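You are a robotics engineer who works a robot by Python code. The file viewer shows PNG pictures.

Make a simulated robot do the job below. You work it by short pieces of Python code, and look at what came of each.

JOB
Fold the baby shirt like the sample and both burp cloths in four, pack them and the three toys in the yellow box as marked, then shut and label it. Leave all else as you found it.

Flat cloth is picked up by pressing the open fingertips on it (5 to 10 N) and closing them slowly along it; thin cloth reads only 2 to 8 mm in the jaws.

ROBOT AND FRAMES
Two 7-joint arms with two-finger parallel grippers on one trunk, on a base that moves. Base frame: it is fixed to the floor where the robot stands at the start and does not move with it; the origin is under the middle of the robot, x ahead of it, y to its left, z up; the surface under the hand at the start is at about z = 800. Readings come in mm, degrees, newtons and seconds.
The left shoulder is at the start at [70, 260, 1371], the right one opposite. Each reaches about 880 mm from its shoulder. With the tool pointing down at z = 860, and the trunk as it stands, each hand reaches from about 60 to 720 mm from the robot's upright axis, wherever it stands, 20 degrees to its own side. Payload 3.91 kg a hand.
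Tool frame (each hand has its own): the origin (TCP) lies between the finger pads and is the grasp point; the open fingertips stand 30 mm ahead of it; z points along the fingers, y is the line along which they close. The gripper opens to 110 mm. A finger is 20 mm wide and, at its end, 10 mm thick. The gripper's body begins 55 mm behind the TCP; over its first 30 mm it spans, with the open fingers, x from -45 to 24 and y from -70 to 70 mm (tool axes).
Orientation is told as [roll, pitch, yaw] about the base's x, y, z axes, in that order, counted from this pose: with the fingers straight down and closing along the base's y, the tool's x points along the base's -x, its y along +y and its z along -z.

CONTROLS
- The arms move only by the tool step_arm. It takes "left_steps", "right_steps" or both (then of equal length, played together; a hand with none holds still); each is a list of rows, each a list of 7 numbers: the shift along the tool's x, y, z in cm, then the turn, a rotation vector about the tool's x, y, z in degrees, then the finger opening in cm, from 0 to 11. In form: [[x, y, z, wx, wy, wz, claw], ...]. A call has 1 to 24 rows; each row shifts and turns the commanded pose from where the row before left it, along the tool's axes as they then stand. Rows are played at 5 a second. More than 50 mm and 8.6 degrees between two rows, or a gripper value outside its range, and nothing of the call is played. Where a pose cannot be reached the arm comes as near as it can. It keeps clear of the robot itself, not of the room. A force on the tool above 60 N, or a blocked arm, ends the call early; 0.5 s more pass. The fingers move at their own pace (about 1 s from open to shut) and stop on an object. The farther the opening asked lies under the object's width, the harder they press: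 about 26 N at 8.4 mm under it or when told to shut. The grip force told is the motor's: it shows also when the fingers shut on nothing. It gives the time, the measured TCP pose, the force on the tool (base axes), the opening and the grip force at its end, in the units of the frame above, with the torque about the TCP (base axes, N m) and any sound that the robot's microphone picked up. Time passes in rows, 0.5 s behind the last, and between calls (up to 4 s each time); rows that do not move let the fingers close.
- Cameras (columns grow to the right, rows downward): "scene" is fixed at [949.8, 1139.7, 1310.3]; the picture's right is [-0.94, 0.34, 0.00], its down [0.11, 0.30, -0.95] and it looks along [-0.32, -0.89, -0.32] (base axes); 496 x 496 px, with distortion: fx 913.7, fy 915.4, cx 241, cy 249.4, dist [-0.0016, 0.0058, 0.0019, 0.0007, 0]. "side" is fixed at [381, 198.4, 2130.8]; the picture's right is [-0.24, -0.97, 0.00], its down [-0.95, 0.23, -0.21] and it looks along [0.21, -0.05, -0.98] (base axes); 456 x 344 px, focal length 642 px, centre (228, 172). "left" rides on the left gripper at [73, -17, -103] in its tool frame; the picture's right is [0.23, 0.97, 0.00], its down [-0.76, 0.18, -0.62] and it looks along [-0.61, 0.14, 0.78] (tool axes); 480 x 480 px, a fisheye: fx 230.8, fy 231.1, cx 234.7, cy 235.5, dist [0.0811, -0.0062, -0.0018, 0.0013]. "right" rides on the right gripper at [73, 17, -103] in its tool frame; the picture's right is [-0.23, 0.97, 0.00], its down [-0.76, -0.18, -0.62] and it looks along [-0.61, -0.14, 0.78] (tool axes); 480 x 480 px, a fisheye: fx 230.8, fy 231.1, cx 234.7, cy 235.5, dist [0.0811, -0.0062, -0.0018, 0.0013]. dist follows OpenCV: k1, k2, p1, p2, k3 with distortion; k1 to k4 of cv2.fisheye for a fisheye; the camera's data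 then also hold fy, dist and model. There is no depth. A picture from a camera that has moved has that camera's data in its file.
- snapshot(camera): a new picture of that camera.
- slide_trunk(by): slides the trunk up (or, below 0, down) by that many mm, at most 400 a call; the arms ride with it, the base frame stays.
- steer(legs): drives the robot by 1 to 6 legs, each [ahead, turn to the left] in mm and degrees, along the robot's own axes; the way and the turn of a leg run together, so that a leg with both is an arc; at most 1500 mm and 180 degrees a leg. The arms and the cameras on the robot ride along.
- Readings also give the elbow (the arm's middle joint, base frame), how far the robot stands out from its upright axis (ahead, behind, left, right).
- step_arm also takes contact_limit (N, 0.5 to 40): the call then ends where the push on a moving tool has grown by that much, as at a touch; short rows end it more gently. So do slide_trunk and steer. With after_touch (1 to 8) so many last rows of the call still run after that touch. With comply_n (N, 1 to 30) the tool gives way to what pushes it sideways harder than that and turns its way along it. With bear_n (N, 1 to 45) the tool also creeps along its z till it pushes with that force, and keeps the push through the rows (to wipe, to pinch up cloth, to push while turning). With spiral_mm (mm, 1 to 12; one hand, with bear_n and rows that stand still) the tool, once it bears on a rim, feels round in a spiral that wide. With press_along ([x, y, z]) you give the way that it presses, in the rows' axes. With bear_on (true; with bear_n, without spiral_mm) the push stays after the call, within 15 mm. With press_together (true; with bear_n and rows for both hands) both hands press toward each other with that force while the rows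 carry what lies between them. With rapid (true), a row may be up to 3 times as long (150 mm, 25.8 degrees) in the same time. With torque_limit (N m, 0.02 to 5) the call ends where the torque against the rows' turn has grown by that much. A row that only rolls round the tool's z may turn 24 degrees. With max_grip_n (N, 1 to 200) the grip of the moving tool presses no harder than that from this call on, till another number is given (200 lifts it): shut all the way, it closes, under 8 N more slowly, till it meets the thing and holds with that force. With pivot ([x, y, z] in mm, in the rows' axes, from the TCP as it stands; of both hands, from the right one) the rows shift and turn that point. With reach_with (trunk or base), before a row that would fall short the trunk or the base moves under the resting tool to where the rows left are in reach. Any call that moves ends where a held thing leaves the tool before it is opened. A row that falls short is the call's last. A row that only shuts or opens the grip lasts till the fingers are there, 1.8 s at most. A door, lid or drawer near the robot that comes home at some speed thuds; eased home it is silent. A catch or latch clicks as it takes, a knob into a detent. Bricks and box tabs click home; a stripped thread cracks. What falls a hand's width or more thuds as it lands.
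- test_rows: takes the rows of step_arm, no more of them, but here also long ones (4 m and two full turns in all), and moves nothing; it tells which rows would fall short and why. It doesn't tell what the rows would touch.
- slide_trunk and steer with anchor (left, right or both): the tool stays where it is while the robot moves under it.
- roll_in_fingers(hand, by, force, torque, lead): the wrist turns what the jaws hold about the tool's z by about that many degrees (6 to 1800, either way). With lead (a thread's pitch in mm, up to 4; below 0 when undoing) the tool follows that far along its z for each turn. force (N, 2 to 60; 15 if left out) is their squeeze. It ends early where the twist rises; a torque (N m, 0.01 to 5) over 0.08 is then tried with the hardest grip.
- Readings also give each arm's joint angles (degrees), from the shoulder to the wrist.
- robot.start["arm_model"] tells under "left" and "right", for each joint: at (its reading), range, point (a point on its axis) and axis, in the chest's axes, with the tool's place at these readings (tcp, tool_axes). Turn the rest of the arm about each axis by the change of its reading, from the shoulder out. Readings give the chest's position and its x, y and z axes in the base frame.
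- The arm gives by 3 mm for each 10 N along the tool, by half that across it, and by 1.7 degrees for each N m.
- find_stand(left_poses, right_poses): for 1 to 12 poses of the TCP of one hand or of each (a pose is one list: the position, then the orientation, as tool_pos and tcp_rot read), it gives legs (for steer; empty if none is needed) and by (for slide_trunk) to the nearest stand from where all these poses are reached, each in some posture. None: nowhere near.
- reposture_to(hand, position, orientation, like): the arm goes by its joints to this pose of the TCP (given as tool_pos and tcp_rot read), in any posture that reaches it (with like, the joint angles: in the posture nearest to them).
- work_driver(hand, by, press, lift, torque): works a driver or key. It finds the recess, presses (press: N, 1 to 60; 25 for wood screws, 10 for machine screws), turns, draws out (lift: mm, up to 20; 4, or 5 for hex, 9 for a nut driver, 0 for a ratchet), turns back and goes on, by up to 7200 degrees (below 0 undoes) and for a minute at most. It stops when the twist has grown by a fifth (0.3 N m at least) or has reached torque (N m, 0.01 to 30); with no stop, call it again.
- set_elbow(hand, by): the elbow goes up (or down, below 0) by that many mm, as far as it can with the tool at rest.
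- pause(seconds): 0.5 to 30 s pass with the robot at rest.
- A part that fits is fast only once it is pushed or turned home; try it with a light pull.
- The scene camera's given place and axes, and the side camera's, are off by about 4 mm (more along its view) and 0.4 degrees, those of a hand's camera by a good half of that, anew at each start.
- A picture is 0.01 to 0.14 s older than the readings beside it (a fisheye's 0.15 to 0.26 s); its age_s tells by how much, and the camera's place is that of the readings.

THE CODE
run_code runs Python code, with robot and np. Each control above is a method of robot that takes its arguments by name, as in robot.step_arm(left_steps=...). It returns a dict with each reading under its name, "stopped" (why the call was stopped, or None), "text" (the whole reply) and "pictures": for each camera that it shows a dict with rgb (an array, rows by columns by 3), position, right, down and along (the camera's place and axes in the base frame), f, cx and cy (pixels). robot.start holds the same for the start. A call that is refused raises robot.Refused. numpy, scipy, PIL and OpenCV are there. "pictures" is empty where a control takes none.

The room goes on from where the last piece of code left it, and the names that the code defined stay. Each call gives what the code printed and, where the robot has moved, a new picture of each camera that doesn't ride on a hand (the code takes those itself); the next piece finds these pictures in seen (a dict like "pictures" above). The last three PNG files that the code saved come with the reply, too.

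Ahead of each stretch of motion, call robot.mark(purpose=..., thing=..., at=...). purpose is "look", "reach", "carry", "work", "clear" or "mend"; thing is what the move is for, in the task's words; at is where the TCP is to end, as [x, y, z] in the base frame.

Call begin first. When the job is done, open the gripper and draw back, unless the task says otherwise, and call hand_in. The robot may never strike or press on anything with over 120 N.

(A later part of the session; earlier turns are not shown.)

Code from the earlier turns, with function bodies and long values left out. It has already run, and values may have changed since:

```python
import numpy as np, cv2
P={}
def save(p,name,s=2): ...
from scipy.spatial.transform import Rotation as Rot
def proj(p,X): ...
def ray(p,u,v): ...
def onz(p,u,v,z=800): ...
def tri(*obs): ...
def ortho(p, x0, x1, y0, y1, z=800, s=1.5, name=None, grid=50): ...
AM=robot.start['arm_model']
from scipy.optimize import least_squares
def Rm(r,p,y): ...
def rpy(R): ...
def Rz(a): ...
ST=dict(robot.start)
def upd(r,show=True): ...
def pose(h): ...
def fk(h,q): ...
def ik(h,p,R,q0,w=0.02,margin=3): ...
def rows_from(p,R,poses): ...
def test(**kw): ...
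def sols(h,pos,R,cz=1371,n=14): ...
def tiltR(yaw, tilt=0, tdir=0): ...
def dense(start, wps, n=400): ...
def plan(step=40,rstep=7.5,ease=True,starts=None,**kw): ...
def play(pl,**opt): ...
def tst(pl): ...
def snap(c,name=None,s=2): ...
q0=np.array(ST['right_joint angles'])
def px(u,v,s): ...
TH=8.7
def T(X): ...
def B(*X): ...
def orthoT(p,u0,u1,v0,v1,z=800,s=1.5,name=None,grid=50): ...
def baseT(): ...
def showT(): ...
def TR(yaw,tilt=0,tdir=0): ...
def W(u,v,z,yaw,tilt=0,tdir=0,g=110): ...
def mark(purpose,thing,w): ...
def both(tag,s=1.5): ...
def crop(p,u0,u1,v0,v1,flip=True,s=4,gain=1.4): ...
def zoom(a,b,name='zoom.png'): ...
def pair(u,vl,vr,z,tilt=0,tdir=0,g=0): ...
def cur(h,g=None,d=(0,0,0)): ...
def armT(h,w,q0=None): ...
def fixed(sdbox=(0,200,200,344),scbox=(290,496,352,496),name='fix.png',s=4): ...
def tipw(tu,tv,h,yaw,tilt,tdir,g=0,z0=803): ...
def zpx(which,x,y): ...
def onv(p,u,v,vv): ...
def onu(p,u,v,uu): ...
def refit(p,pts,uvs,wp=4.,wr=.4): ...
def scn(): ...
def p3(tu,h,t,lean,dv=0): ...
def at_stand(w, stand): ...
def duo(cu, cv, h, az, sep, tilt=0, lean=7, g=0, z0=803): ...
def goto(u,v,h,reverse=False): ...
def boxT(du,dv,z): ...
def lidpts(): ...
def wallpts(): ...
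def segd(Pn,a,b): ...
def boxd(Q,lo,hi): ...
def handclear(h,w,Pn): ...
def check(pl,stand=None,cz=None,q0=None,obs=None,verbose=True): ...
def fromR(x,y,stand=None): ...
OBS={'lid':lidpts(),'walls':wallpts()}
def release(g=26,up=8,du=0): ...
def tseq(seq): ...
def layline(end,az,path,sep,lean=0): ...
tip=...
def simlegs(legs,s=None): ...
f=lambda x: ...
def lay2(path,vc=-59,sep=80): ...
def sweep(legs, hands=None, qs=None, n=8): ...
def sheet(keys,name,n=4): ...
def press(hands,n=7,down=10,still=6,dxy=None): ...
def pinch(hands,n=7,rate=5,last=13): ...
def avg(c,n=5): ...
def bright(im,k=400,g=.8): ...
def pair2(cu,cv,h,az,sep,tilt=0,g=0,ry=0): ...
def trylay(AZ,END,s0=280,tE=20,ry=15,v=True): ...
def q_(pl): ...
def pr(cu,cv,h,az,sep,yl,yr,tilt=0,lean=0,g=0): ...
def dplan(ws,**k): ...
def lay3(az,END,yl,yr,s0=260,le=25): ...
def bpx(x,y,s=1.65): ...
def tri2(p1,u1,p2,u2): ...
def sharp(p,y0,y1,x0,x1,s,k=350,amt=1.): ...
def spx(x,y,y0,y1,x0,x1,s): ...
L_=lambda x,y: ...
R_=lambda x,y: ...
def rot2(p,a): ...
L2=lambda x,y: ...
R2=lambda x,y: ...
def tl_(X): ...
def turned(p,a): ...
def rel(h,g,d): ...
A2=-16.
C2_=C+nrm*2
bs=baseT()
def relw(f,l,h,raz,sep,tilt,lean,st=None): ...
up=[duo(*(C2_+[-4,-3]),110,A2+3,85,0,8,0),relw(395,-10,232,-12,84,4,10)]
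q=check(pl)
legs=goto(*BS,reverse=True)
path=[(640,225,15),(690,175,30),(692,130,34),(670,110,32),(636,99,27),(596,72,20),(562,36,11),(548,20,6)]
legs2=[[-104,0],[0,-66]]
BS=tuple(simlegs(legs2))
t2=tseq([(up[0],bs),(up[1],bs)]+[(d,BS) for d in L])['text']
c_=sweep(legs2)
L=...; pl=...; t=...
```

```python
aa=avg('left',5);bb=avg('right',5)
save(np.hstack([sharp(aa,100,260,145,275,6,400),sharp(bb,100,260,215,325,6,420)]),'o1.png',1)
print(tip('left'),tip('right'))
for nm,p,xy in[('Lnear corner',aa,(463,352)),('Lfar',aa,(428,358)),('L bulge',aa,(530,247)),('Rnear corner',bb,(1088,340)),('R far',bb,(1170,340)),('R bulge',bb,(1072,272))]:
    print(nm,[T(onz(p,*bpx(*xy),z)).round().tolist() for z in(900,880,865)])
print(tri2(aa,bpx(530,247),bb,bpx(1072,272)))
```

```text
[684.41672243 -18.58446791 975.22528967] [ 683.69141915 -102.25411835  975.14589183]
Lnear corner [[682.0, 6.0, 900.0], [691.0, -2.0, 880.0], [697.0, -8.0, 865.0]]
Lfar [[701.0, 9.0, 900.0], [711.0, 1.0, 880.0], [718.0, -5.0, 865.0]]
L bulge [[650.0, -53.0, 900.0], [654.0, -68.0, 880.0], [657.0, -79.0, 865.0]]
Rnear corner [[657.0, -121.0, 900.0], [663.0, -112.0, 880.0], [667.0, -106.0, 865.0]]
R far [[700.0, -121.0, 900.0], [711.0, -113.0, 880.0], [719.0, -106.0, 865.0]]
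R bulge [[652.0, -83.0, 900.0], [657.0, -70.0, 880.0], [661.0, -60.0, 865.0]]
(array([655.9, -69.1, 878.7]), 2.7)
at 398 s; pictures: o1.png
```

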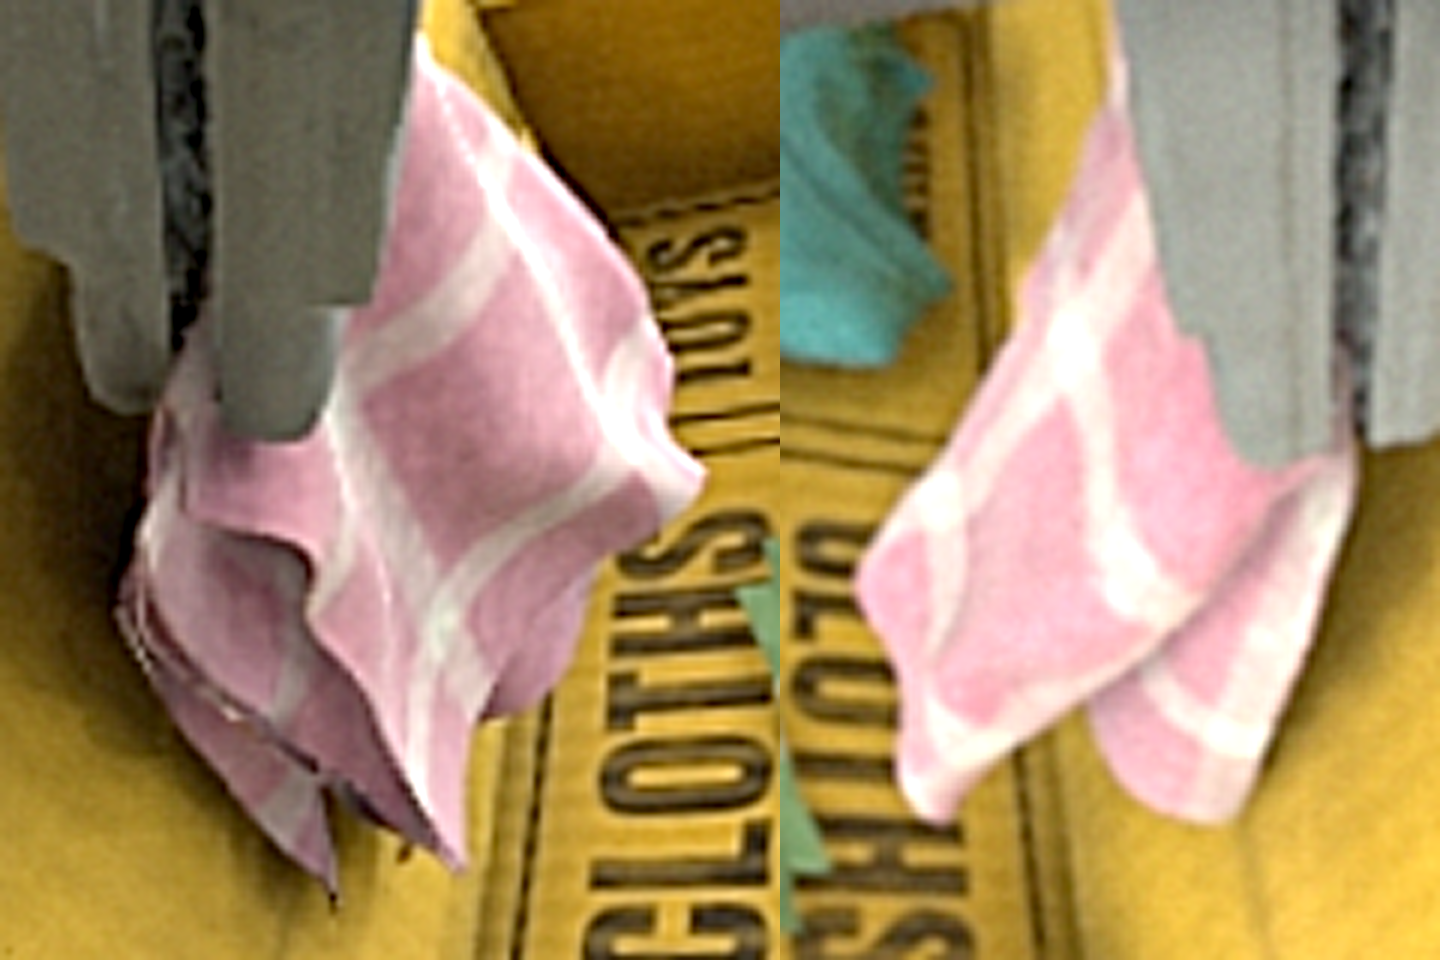

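```python
L=lay2([(692,130,34),(691,102,34),(660,95,31),(628,88,26),(596,70,20),(567,43,12),(547,19,6)],-62,84)
pl=dplan(L,step=16,rstep=5);t=q_(pl);print(t,len(pl['left']));check(pl)
if 'every row' in t:
    mark('carry','pink burp cloth onto the green one in the CLOTHS field',L[-1][0])
    r=play(pl);a,b=both('88')
```

```text
every row is in reach 16
left err 0 {'lid': (11, 'fing', 3), 'walls': (11, 'body', 15)} q [69, -8, -122, 83, -51, -27, 108] elbow [ 634.  200. 1235.]
right err 0 {'lid': (10, 'fing', 3), 'walls': (11, 'body', 15)} q [68, 24, -117, 95, -43, -20, 44] elbow [ 423. -331. 1241.]
t 402.1 stopped: None base [159.3, 198.7, -11.7] chest [159.6, 198.9, 1386.8]
  left [541.3, 68.3, 850.6] [6.4, -10.0, -83.6] F [0.5, -0.4, -0.2] gap 2.6 26.1 q [66, -6, -118, 82, -53, -30, 105] el [595.0, 304.0, 1222.0]
  right [552.9, -25.9, 850.9] [-6.3, -9.9, 98.6] F [-0.2, 0.1, 0.8] gap 2.6 26.1 q [68, 24, -116, 95, -44, -21, 44] el [465.0, -264.0, 1239.0]
  > left joints allow a turn about the tool's z of: [290.0, -200.0]
  > right joints allow a turn about the tool's z of: [140.0, -230.0]
at 402 s; pictures: scene, side, both.png
```

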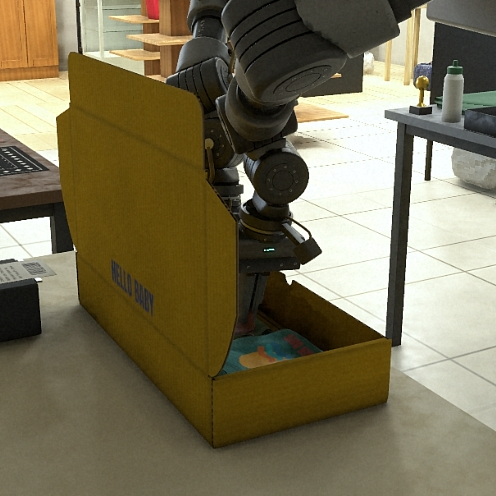

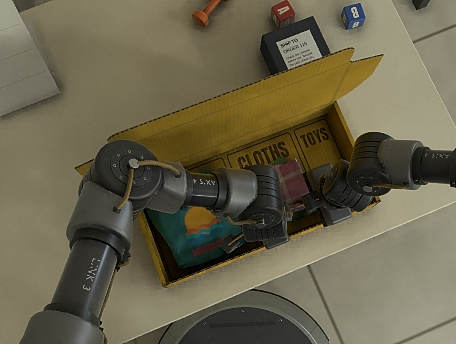

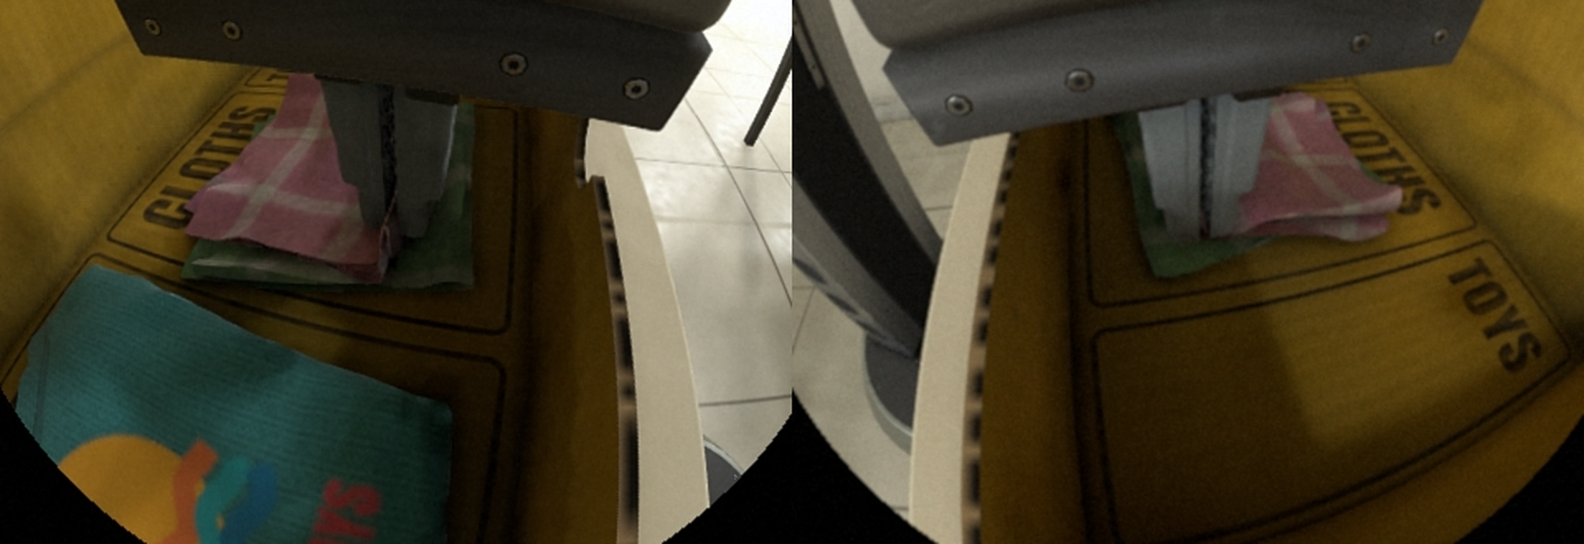

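```python
sl=[cur('left',14,(0,0,1)),cur('left',22,(-1,0,6)),cur('left',22,(-2,0,14))];sr=[cur('right',14,(0,0,1)),cur('right',22,(-1,0,6)),cur('right',22,(-2,0,14))]
wl=tipw(560,70,150,-91,6,-91,22);wr=tipw(545,-150,150,89,4,89,22)
p2=plan(starts={'left':sl[-1],'right':sr[-1]},left=[cur('left',22,(-2,4,60)),wl],right=[cur('right',22,(-2,-4,60)),wr])
pl={'left':sl+p2['left'],'right':sr+p2['right']};t=q_(pl);print(t);check(pl)
if 'every row' in t:
    mark('clear','pink burp cloth',wl)
    r=play(pl);a,b=both('89')
    aa=avg('left',4);bb=avg('right',4);aa['rgb']=bright(aa['rgb'],400);bb['rgb']=bright(bb['rgb'],420)
    orthoT(aa,480,730,-150,240,812,3.2,'o1.png',20);orthoT(bb,480,730,-230,60,812,3.2,'o2.png',20)
```

```text
every row is in reach
left err 0 {'lid': (32, 'elbow', 0), 'walls': (11, 'body', 0)} q [81, 7, -110, 112, -69, -19, 122] elbow [ 699.  277. 1316.]
right err 0 {'lid': (104, 'wrist', 7), 'walls': (12, 'body', 0)} q [85, 27, -114, 108, -63, -10, 59] elbow [ 437. -355. 1345.]
t 404.2 stopped: None base [159.2, 198.7, -11.7] chest [159.3, 198.9, 1385.7]
  left [542.9, 158.1, 983.7] [-0.4, -6.3, -82.6] F [0.4, 0.0, -0.3] gap 21.6 0.0 q [81, 8, -109, 112, -68, -19, 121] el [650.0, 383.0, 1316.0]
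  right [561.1, -68.2, 983.8] [-0.2, -4.2, 97.7] F [-0.5, 0.1, 0.2] gap 21.6 0.2 q [86, 27, -114, 109, -62, -10, 60] el [485.0, -285.0, 1347.0]
  > left joints allow a turn about the tool's z of: [300.0, -50.0]
  > right joints allow a turn about the tool's z of: [110.0, -240.0]
at 404 s; pictures: scene, side, both.png, o1.png, o2.png
```

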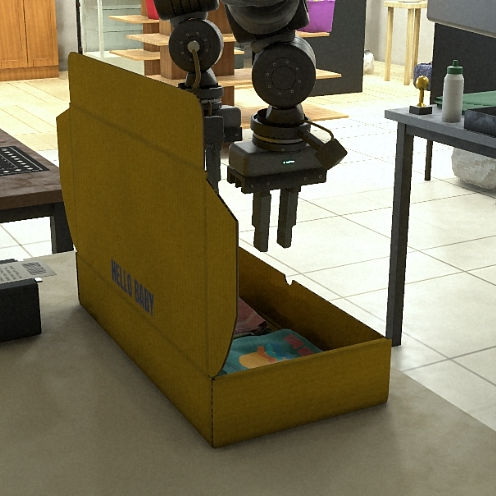

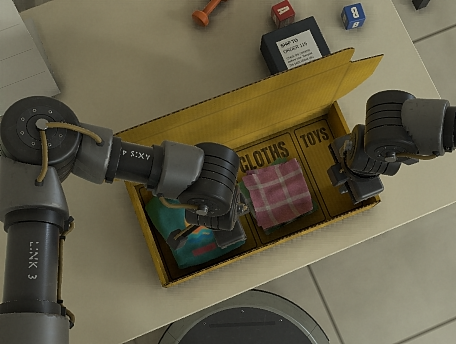

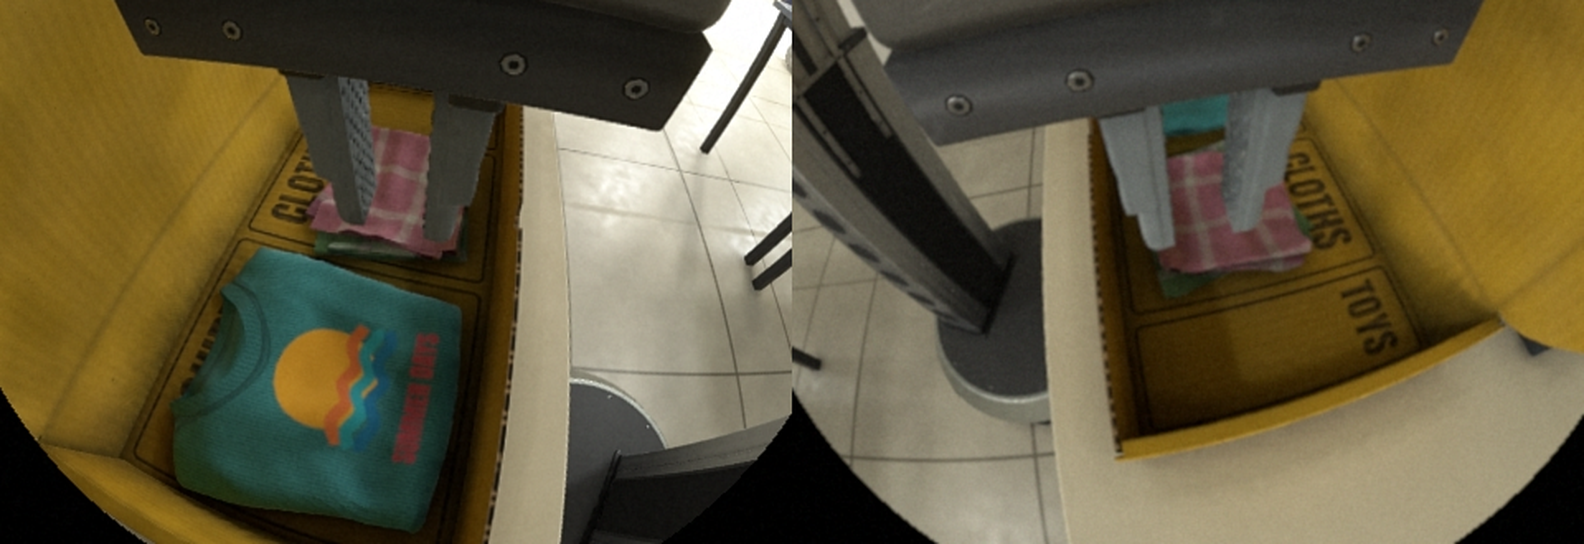

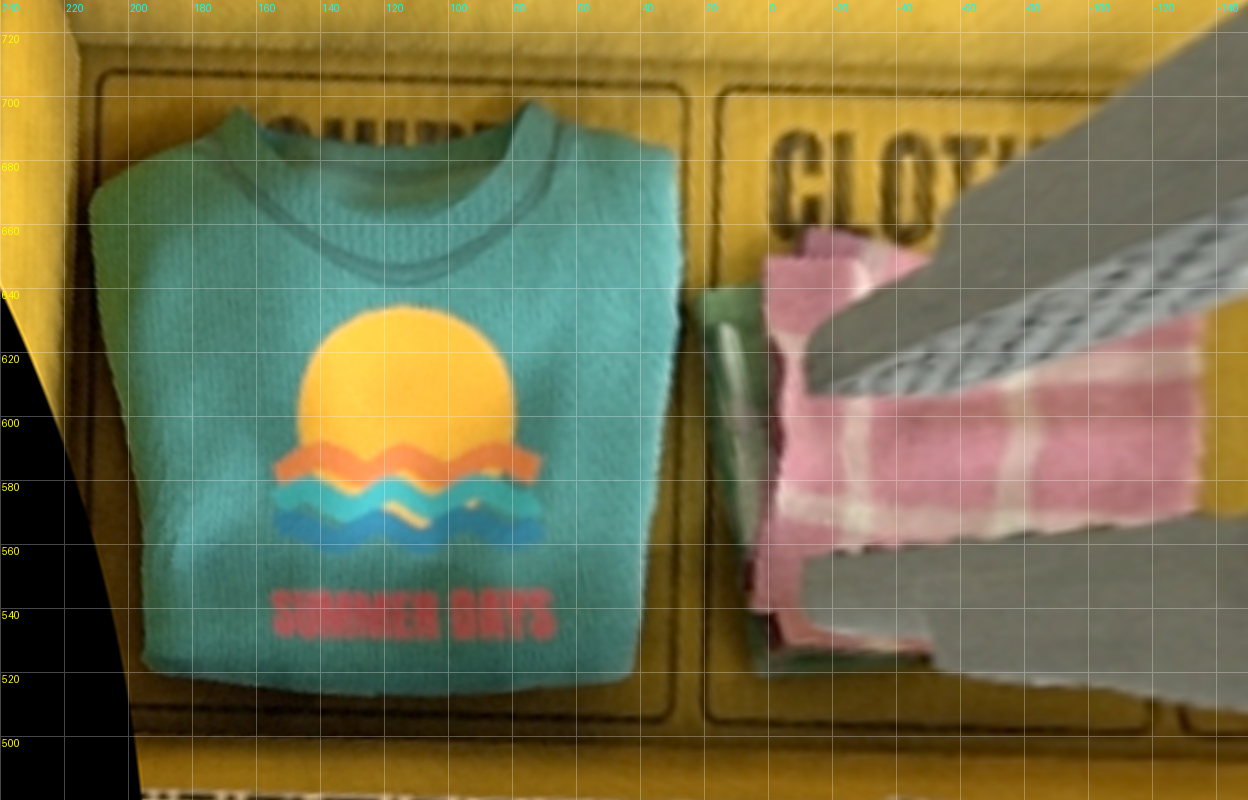

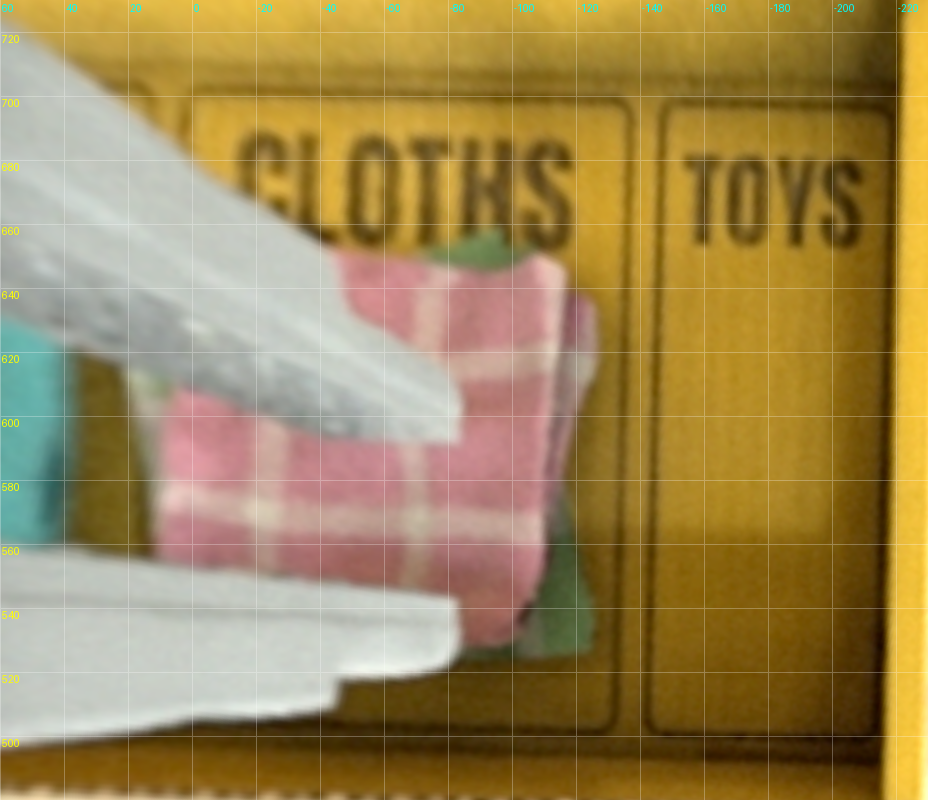

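```python
I=[bright(orthoT(P[k],960,1220,810,1060,812,2.4,None),380) for k in('r59','l61','r71')]
for im in I:
    for x in range(0,im.shape[1],120): im[:,x]=255
    for y in range(0,im.shape[0],120): im[y,:]=255
save(np.hstack(I),'o1.png',1)
save(np.hstack([sharp(P['r59'],130,250,30,150,6),sharp(P['l61'],160,280,40,160,6)]),'o2.png',1)
save(sharp(avg('left',6),0,200,180,400,6,420),'o3.png',1)
```

```text
at 404 s; pictures: o1.png, o2.png, o3.png
```

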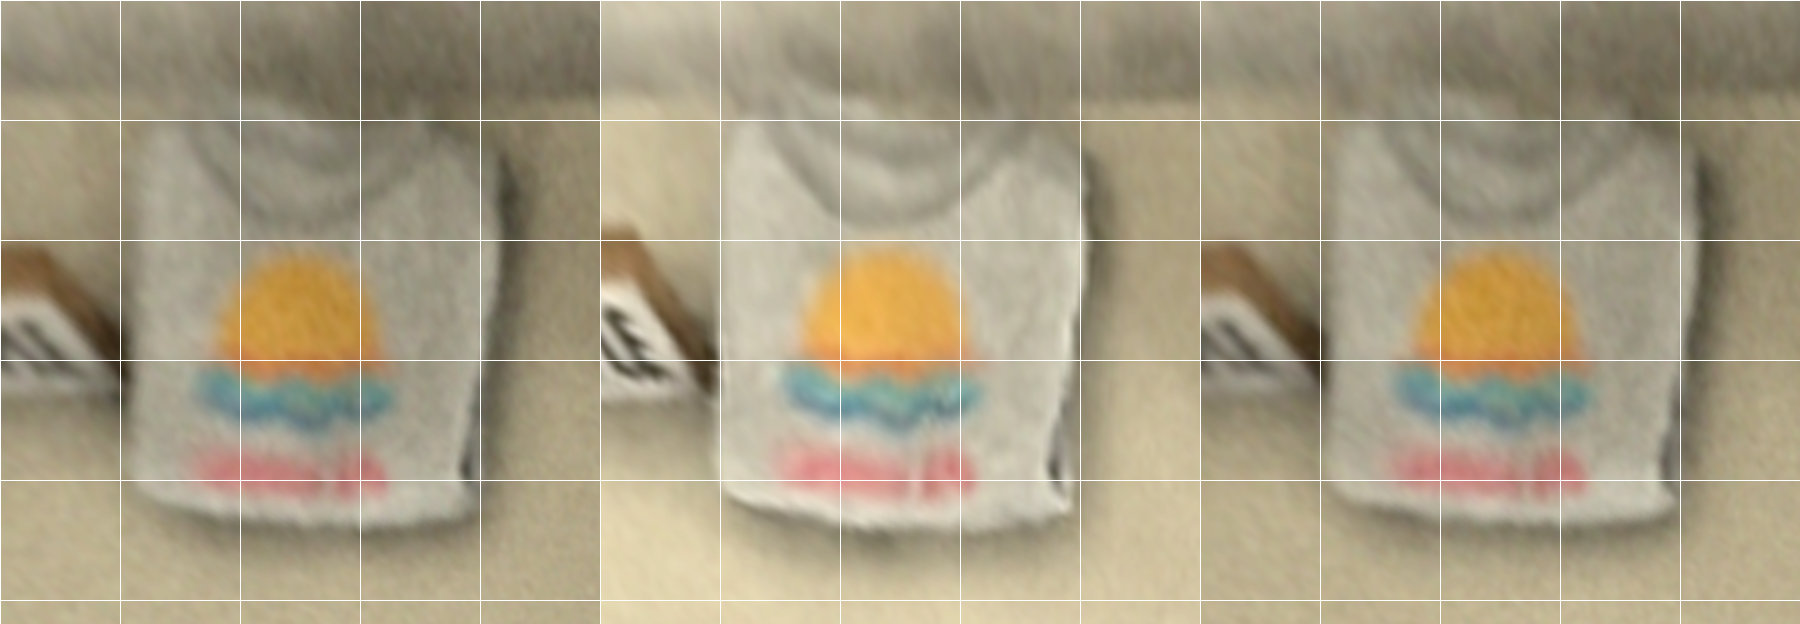

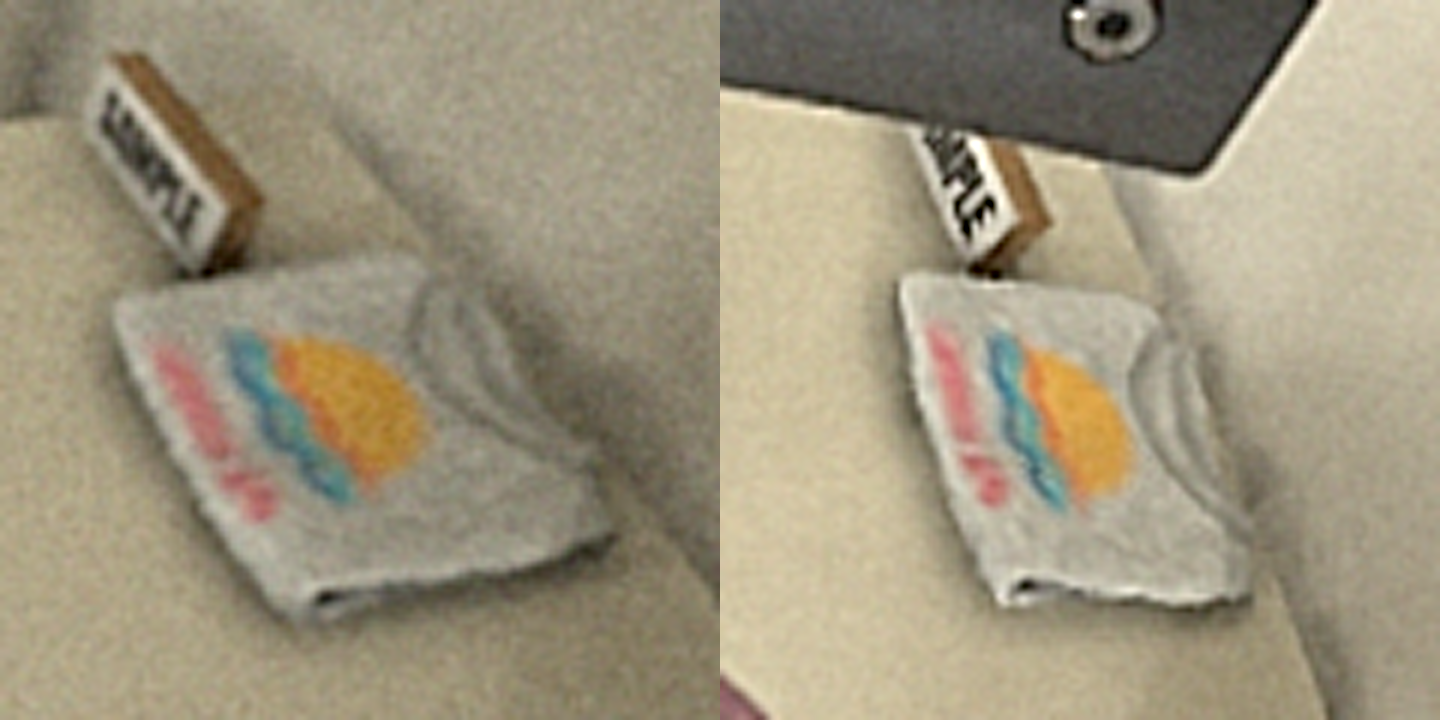

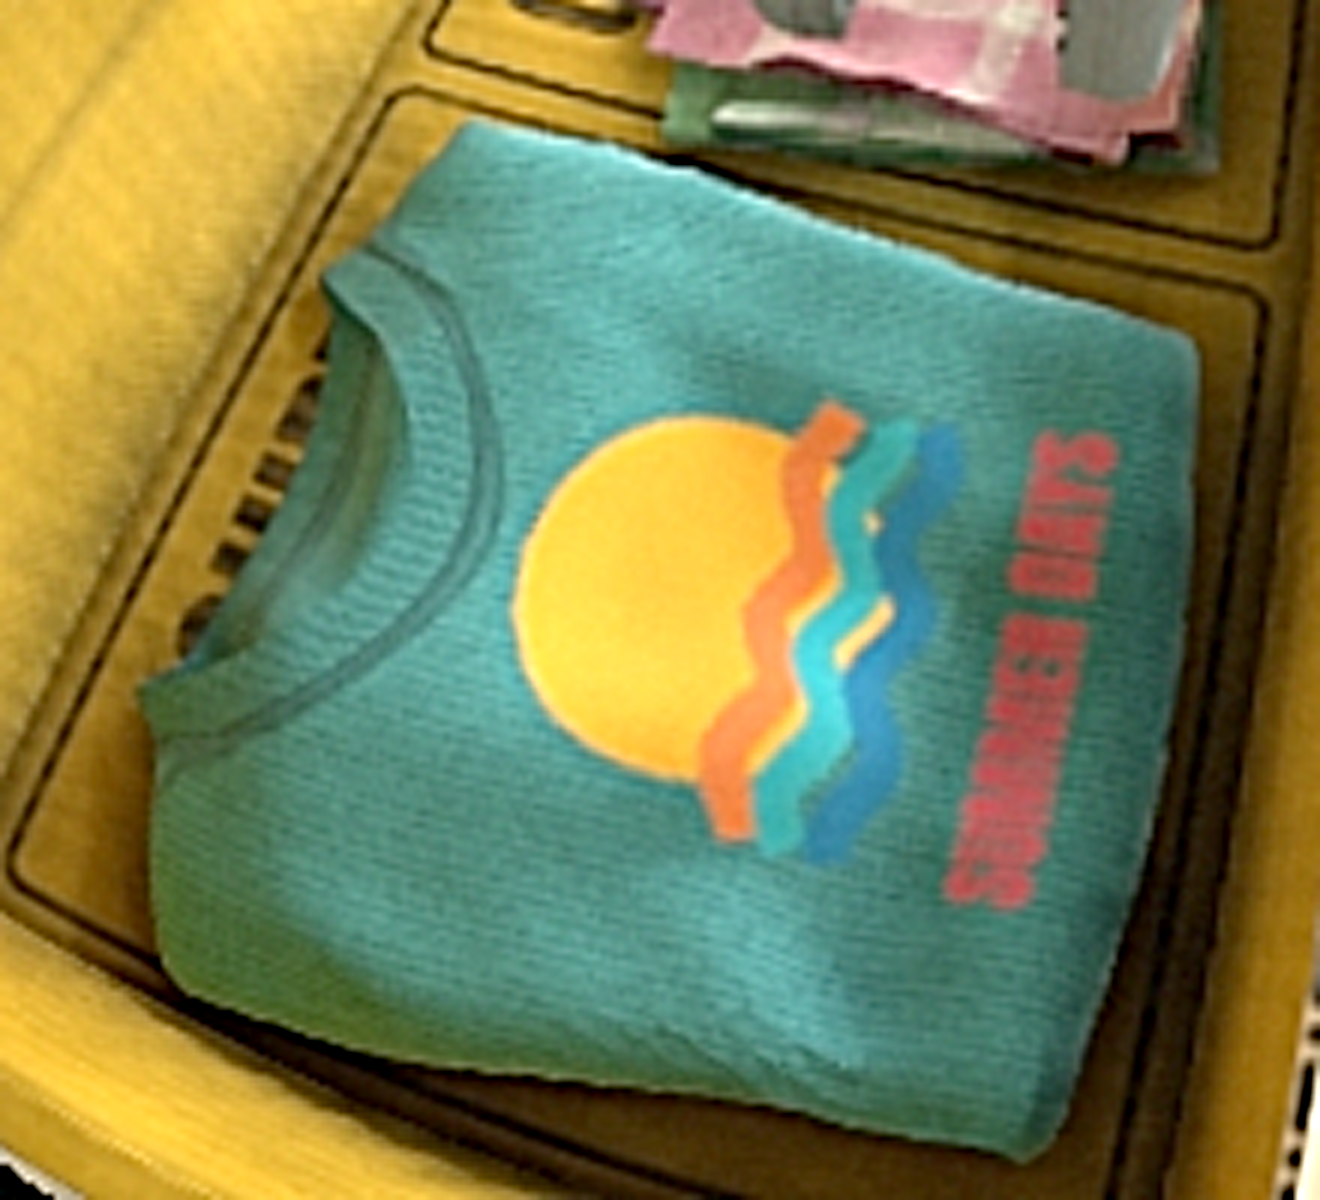

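```python
sd=avg('side',8);P['sd90']=sd
im=cv2.resize(sd['rgb'][0:90,175:385].astype(float),None,fx=8,fy=8,interpolation=cv2.INTER_CUBIC);im=im+.8*(im-cv2.GaussianBlur(im,(0,0),10))
save(bright(np.clip(im,0,255),330),'o1.png',1)
I=[sharp(P[k],*bx,10,340) for k,bx in[('l64',(140,200,120,190)),('l65',(140,200,120,190))]]
save(np.hstack(I),'o2.png',1)
```

```text
at 404 s; pictures: o1.png, o2.png
```

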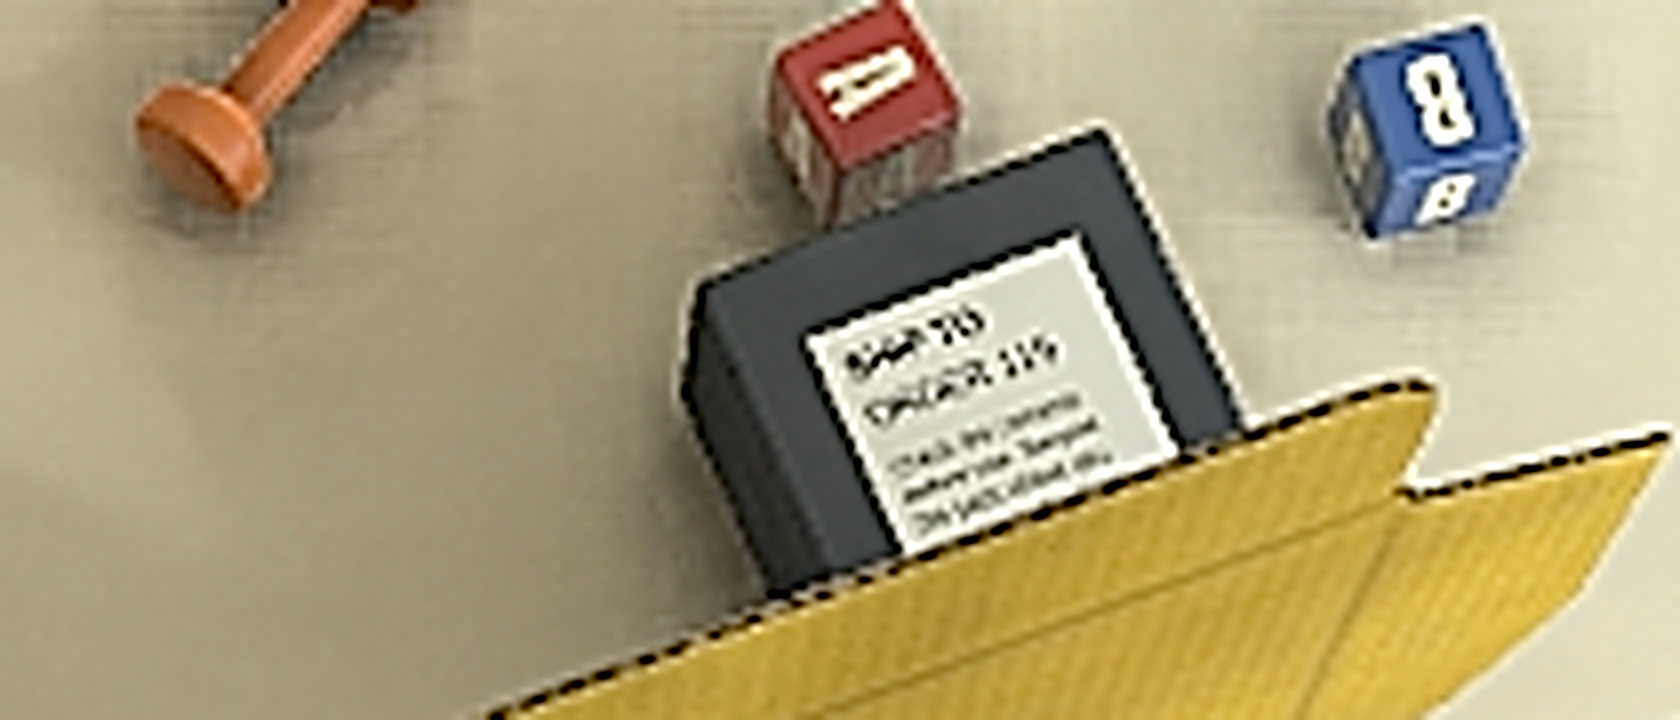

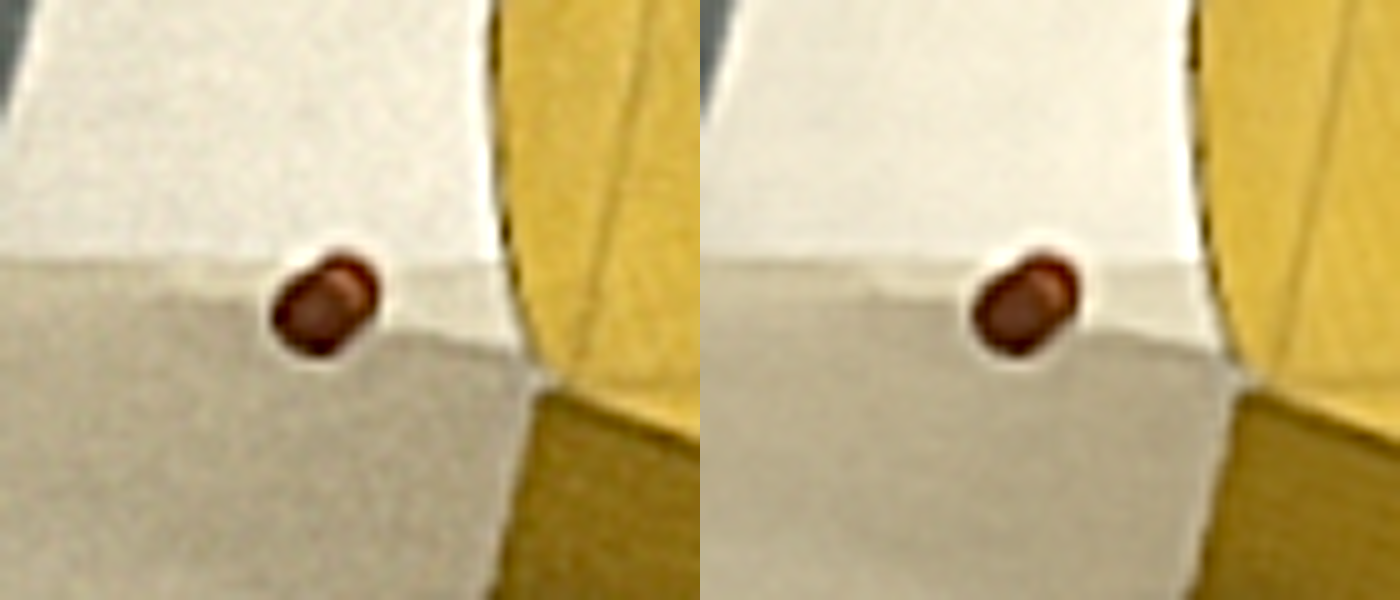

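```python
S_=lambda x,y:(175+(x+.5)/8-.5,(y+.5)/8-.5)
def sT(x,y,z): return (T(onz(sd,*S_(x,y),z))+[0,-6,0]).round(1)
for nm,pts,z in[('red',[(775,58),(898,-5),(962,110),(843,170)],837),('blue',[(1347,55),(1487,18),(1527,135),(1395,175)],837),
  ('disp',[(703,285),(1103,125),(1245,425),(835,572)],871),('label',[(803,337),(1080,228),(1187,455),(905,555)],871)]:
    Q=np.array([sT(*p,z) for p in pts]);print(nm,Q[:,:2].tolist(),Q.mean(0).round(1),np.linalg.norm(np.diff(np.r_[Q,Q[:1]],axis=0),axis=1).round(1),np.degrees(np.arctan2(*np.diff(np.r_[Q,Q[:1]],axis=0)[:,[1,0]].T)).round())
print('blue bottom',sT(1372,240,801),'red bottom',sT(828,228,801),'disp bottom',sT(680,392,801))
print('rattle head',sT(203,148,821),sT(140,112,821),sT(258,200,821),'handle',sT(245,105,821),sT(330,0,821),'far head',sT(395,10,812))
a64=P['l65']
for x,y in[(318-0,317),(345,287)]:
    uv=spx(x,y,140,200,120,190,10);print(T(onz(a64,*uv,821)).round())
```

```text
red [[970.3, -203.7], [974.6, -242.3], [936.7, -244.7], [932.9, -207.8]] [ 953.6 -224.6  837. ] [38.8 38.  37.1 37.6] [ -84. -176.   96.    6.]
blue [[911.3, -348.4], [906.6, -388.3], [871.1, -383.8], [874.2, -345.7]] [ 890.8 -366.6  837. ] [40.2 35.8 38.2 37.2] [-97. 173.  85.  -4.]
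disp [[903.3, -151.8], [904.5, -267.6], [812.9, -267.3], [816.6, -152.0]] [ 859.3 -209.7  871. ] [115.8  91.6 115.4  86.7] [-89. 180.  88.   0.]
label [[879.8, -170.3], [880.0, -250.0], [811.1, -249.8], [813.9, -170.7]] [ 846.2 -210.2  871. ] [79.7 68.9 79.1 65.9] [-90. 180.  88.   0.]
blue bottom [ 871.9 -344.9  801. ] red bottom [ 933.2 -206.4  801. ] disp bottom [ 904.1 -149.2  801. ]
rattle head [1012.9  -51.8  821. ] [1029.5  -39.8  821. ] [992.8 -60.  821. ] handle [1020.3  -67.3  821. ] [1040.5 -100.9  821. ] far head [1035.1 -118.1  812. ]
[1018.  -64.  821.]
[1070. -152.  821.]
at 404 s; pictures: none, as the robot has not moved
```

```python
def gridbox(u0,u1,v0,v1,z0,z1,d=12):
    g=np.stack(np.meshgrid(*[np.linspace(a_,b_,max(2,int((b_-a_)/d)+1)) for a_,b_ in((u0,u1),(v0,v1),(z0,z1))],indexing='ij'),-1).reshape(-1,3)
    return g
OBS['disp']=gridbox(780,904,-268,-152,860,871)
print({k:len(v) for k,v in OBS.items()})
RG=np.array(AM['right']['range'])
def solve(h,w,stand,cz,q0,obs=('lid',)):
    c=B(stand[0],stand[1],cz);Rb=Rz(stand[2]+TH)
    q,e=ik(h,Rb.T@(w[0]-c),Rb.T@w[1],np.array(q0,float),w=0.05,margin=4)
    J=np.array([T(Rb@p+c) for p in fk(h,q)[2]]);Pn=OBS['lid']
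    cl=min(segd(Pn,J[1],J[3])-58,segd(Pn,J[3],J[3])-72,segd(Pn,J[3],J[4])-55,segd(Pn,J[4],J[5])-65)
    return q,e,cl,J[3]
tg={'rat121':tipw(1037,-94,6,121),'red6':tipw(954,-225,8,6),'red96':tipw(954,-225,8,96),'blue-5':tipw(891,-367,8,-5),'blue85':tipw(891,-367,8,85),
    'd650_-1':tipw(650,-176,10,-1),'d531_-1':tipw(531,-176,10,-1),'d563_179':tipw(563,-176,10,179),'d600_89':tipw(600,-176,10,89)}
q0=[65,25,-112,90,-50,-20,70]
import time;t0=time.time()
for st in[(300,-130,20),(300,-130,35),(300,-130,50),(300,-130,70),(360,-110,10),(360,-110,25),(360,-40,25),(330,-40,40),(260,-170,35),(260,-170,50)]:
    out=[]
    for k,w in tg.items():
        q,e,cl,el=solve('right',w,st,1386,q0);out.append(f"{k}:{'X%d'%e if e>3 else 'ok'}/{cl:.0f}")
    print(st,' '.join(out))
print(time.time()-t0)
```

```text
{'lid': 2220, 'walls': 720, 'disp': 220}
Traceback (most recent call last):
  File "code153", line 13, in <module>
    tg={'rat121':tipw(1037,-94,6,121),'red6':tipw(954,-225,8,6),'red96':tipw(954,-225,8,96),'blue-5':tipw(891,-367,8,-5),'blue85':tipw(891,-367,8,85),
                 ~~~~^^^^^^^^^^^^^^^^
TypeError: tipw() missing 2 required positional arguments: 'tilt' and 'tdir'
at 404 s; pictures: none, as the robot has not moved
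```

```python
def tipw(tu,tv,h,yaw,tilt=0,tdir=0,g=0,z0=803):
    R=TR(yaw,tilt,tdir);return (B(tu,tv,z0+h)-30*R[:,2],R,g)
tg={'rat121':tipw(1037,-94,6,121),'red6':tipw(954,-225,8,6),'red96':tipw(954,-225,8,96),'blue-5':tipw(891,-367,8,-5),'blue85':tipw(891,-367,8,85),
    'd650_-1':tipw(650,-176,10,-1),'d531_-1':tipw(531,-176,10,-1),'d563_179':tipw(563,-176,10,179),'d600_89':tipw(600,-176,10,89)}
t0=time.time()
for st in[(300,-130,20),(300,-130,35),(300,-130,50),(300,-130,70),(360,-110,10),(360,-110,25),(360,-40,25),(330,-40,40),(260,-170,35),(260,-170,50)]:
    out=[]
    for k,w in tg.items():
        q,e,cl,el=solve('right',w,st,1386,q0);out.append(f"{k}:{'X%d'%e if e>3 else 'ok'}/{cl:.0f}")
    print(st,' '.join(out))
print(time.time()-t0)
```

```text
(300, -130, 20) rat121:X34/-20 red6:ok/-53 red96:ok/-20 blue-5:ok/18 blue85:ok/36 d650_-1:ok/-1 d531_-1:ok/118 d563_179:ok/86 d600_89:ok/49
(300, -130, 35) rat121:ok/-16 red6:ok/-54 red96:ok/-51 blue-5:ok/-7 blue85:ok/-2 d650_-1:ok/-1 d531_-1:ok/118 d563_179:ok/87 d600_89:ok/50
(300, -130, 50) rat121:ok/-25 red6:ok/-50 red96:ok/-51 blue-5:ok/-41 blue85:ok/-40 d650_-1:ok/-1 d531_-1:ok/98 d563_179:ok/87 d600_89:ok/50
(300, -130, 70) rat121:ok/19 red6:ok/-54 red96:ok/-51 blue-5:ok/-54 blue85:ok/-54 d650_-1:ok/-1 d531_-1:ok/118 d563_179:ok/16 d600_89:ok/-14
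(360, -110, 10) rat121:X21/-8 red6:ok/-51 red96:ok/-23 blue-5:ok/19 blue85:ok/31 d650_-1:ok/-1 d531_-1:ok/118 d563_179:ok/86 d600_89:ok/49
(360, -110, 25) rat121:ok/-9 red6:ok/-54 red96:ok/-50 blue-5:ok/-2 blue85:ok/-3 d650_-1:ok/-1 d531_-1:ok/115 d563_179:ok/86 d600_89:ok/49
(360, -40, 25) rat121:ok/-39 red6:ok/-52 red96:ok/-52 blue-5:ok/-37 blue85:ok/-36 d650_-1:ok/-1 d531_-1:ok/114 d563_179:ok/87 d600_89:ok/50
(330, -40, 40) rat121:ok/-30 red6:ok/-50 red96:ok/-51 blue-5:ok/-53 blue85:ok/-54 d650_-1:ok/-0 d531_-1:ok/118 d563_179:ok/-14 d600_89:ok/50
(260, -170, 35) rat121:X23/-12 red6:ok/-51 red96:ok/-26 blue-5:ok/13 blue85:ok/28 d650_-1:ok/-1 d531_-1:ok/118 d563_179:ok/87 d600_89:ok/49
(260, -170, 50) rat121:ok/-21 red6:ok/-52 red96:ok/-52 blue-5:ok/-16 blue85:ok/-10 d650_-1:ok/-1 d531_-1:ok/118 d563_179:ok/87 d600_89:ok/50
2.667853355407715
at 404 s; pictures: none, as the robot has not moved
```

```python
J0=fk('right',np.array(ST['right_joint angles']))[2];print(np.round(J0),np.linalg.norm(np.diff(J0,axis=0),axis=1).round())
LP=OBS['lid'];LP=LP[(LP[:,1]<-60)]
def swiv(w,stand,cz,h='right',q3s=(-140,-120,-100,-80)):
    c=B(stand[0],stand[1],cz);Rb=Rz(stand[2]+TH);p=Rb.T@(w[0]-c);R=Rb.T@w[1];out=[];q=np.array([65,25,-120,80,-50,-20,70.])
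    rg=np.array(AM[h]['range'])
    for q3 in q3s:
        def f(x):
            qq=np.r_[x[:2],q3,x[2:]];a_,B_,_=fk(h,qq);return np.r_[a_-p,Rot.from_matrix(B_@R.T).as_rotvec()*300]
        idx=[0,1,3,4,5,6];s=least_squares(f,np.clip(q[idx],rg[idx,0]+4,rg[idx,1]-4),bounds=(rg[idx,0]+3,rg[idx,1]-3),max_nfev=25)
        qq=np.r_[s.x[:2],q3,s.x[2:]]
        if np.linalg.norm(s.fun)<3:
            q=qq;J=np.array([T(Rb@x+c) for x in fk(h,qq)[2]])
            cl=min(segd(LP,J[1],J[3])-58,segd(LP,J[3],J[3])-72,segd(LP,J[3],J[4])-55,segd(LP,J[4],J[5])-65)
            out.append((q3,round(cl),J[3].round().astype(int).tolist()))
    return out
def shoulder(st): return fromR(70,-260,st)
t0=time.time()
for st,cz in[((300,-130,70),1428),((300,-130,90),1428),((160,-420,70),1386),((175,-500,80),1350),((215,-580,85),1350),((255,-630,90),1350),((255,-630,105),1350),((290,-660,100),1350)]:
    print(st,cz,shoulder(st).round())
    for k,w in dict(rat=tipw(1037,-94,6,121),rat25=tipw(1037,-94,6,121,25,31),red=tipw(954,-225,8,96),blue=tipw(891,-367,8,85),d179=tipw(563,-176,10,179),d89=tipw(630,-176,10,89),dm1=tipw(630,-176,10,-1)).items():
        print('   ',k,[(a_,b_) for a_,b_,_ in swiv(w,st,cz)])
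print(time.time()-t0)
```

```text
[[  70. -188.    0.]
 [  70. -260.   -0.]
 [ 170. -312.   -8.]
 [ 418. -408.  -39.]
 [ 466. -201. -137.]
 [ 452. -193. -213.]
 [ 450. -189. -268.]] [ 72. 113. 267. 234.  78.  55.]
(300, -130, 70) 1428 [ 568. -153.]
    rat [(-140, 148), (-120, 143), (-100, 136), (-80, 128)]
    rat25 [(-140, 147), (-120, 144), (-100, 140), (-80, 135)]
    red [(-140, 161), (-120, 160), (-100, 159), (-80, 156)]
    blue [(-140, 130), (-120, 130), (-100, 130), (-80, 130)]
    d179 [(-140, -52), (-120, -51), (-100, -46), (-80, -26)]
    d89 [(-140, -51), (-120, -54), (-100, -53), (-80, -50)]
    dm1 [(-120, -54), (-100, -53), (-80, -50)]
(300, -130, 90) 1428 [560. -60.]
    rat [(-140, 137), (-120, 142), (-100, 144), (-80, 146)]
    rat25 [(-140, 125), (-120, 132), (-100, 136), (-80, 139)]
    red [(-140, 121), (-120, 132), (-100, 140), (-80, 145)]
    blue [(-140, 69), (-120, 88), (-100, 104), (-80, 116)]
    d179 []
    d89 [(-140, -53), (-120, -53), (-100, -54), (-80, -52)]
    dm1 [(-140, -53), (-120, -53), (-100, -54), (-80, -52)]
(160, -420, 70) 1386 [ 428. -443.]
    rat []
    rat25 []
    red [(-140, 65), (-120, 38)]
    blue [(-140, 123), (-120, 125), (-100, 127), (-80, 129)]
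    d179 [(-140, 14), (-120, -11), (-100, -14), (-80, -1)]
    d89 [(-140, -24), (-120, -37), (-100, -38), (-80, -34)]
    dm1 []
(175, -500, 80) 1350 [ 443. -476.]
    rat []
    rat25 []
    red [(-140, 90), (-120, 89), (-100, 77), (-80, 42)]
    blue [(-140, 126), (-120, 127), (-100, 128), (-80, 129)]
    d179 [(-140, 17), (-120, -11), (-100, -21), (-80, -11)]
    d89 [(-140, -23), (-120, -38), (-100, -41), (-80, -39)]
    dm1 []
(215, -580, 85) 1350 [ 480. -533.]
    rat []
    rat25 []
    red [(-140, 109), (-120, 110), (-100, 108), (-80, 93)]
    blue [(-140, 129), (-120, 130), (-100, 130), (-80, 130)]
    d179 [(-140, 29), (-120, -2), (-100, -16), (-80, -9)]
    d89 [(-140, -17), (-120, -33), (-100, -40), (-80, -39)]
    dm1 []
(255, -630, 90) 1350 [ 515. -560.]
    rat []
    rat25 []
    red [(-140, 128), (-120, 132), (-100, 135), (-80, 138)]
    blue [(-140, 130), (-120, 130), (-100, 130), (-80, 130)]
    d179 [(-140, 32), (-120, 0), (-100, -17), (-80, -13)]
    d89 [(-140, -15), (-120, -34), (-100, -43), (-80, -42)]
    dm1 []
(255, -630, 105) 1350 [ 488. -495.]
    rat []
    rat25 [(-140, 29), (-120, 32), (-100, 30), (-80, 15)]
    red [(-140, 121), (-120, 124), (-100, 127), (-80, 129)]
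    blue [(-140, 129), (-120, 129), (-100, 129), (-80, 129)]
    d179 [(-140, 22), (-120, -3), (-100, -24), (-80, -35)]
    d89 [(-140, -24), (-120, -37), (-100, -49), (-80, -53)]
    dm1 [(-140, -24), (-120, -37), (-100, -49), (-80, -53)]
(290, -660, 100) 1350 [ 534. -546.]
    rat []
    rat25 [(-140, 56), (-120, 56), (-100, 48), (-80, 33)]
    red [(-140, 143), (-120, 147), (-100, 151), (-80, 156)]
    blue [(-140, 130), (-120, 130), (-100, 130), (-80, 130)]
    d179 [(-140, 29), (-120, -3), (-100, -26), (-80, -30)]
    d89 [(-140, -20), (-120, -39), (-100, -50), (-80, -53)]
    dm1 [(-140, -20), (-120, -39), (-100, -50), (-80, -53)]
3.078427791595459
at 404 s; pictures: none, as the robot has not moved
```

```python
st=(300,-130,70)
for k,w in dict(red=tipw(954,-225,8,96),d179=tipw(563,-176,10,179)).items():
    for cz in(1386,1428):
        q,e,cl,el=solve('right',w,st,cz,q0);print(k,cz,q.round(),round(e),round(cl),el.round())
        print('   ',swiv(w,st,cz))
print(LP.min(0),LP.max(0),OBS['lid'].min(0),OBS['lid'].max(0))
```

```text
red 1386 [  5.   9.  92.  89. -34. -99. -84.] 0 -51 [ 661. -155. 1018.]
    [(-140, 140, [932, -254, 1339]), (-120, 139, [929, -263, 1338]), (-100, 138, [927, -269, 1337]), (-80, 137, [925, -274, 1335])]
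red 1428 [ -9.  20.  79.  70. -80. -77. -25.] 0 -61 [ 702. -251. 1086.]
    [(-140, 161, [932, -219, 1341]), (-120, 160, [928, -240, 1341]), (-100, 159, [923, -255, 1338]), (-80, 156, [918, -269, 1335])]
d179 1386 [-38.  44. -53. 130.  33. -72. -76.] 1 16 [ 741. -392. 1147.]
    [(-140, -34, [748, -7, 1086])]
d179 1428 [-19.  50. -74. 121.  17. -68. -45.] 0 -19 [ 797. -320. 1174.]
    [(-140, -52, [836, -116, 1161]), (-120, -51, [840, -191, 1165]), (-100, -46, [828, -251, 1169]), (-80, -26, [805, -305, 1173])]
[ 712.0120192  -288.86321765  880.        ] [ 716.80446672  -60.07416276 1168.        ] [ 712.0120192  -288.86321765  880.        ] [ 723.9879808   282.86321765 1168.        ]
at 404 s; pictures: none, as the robot has not moved
```

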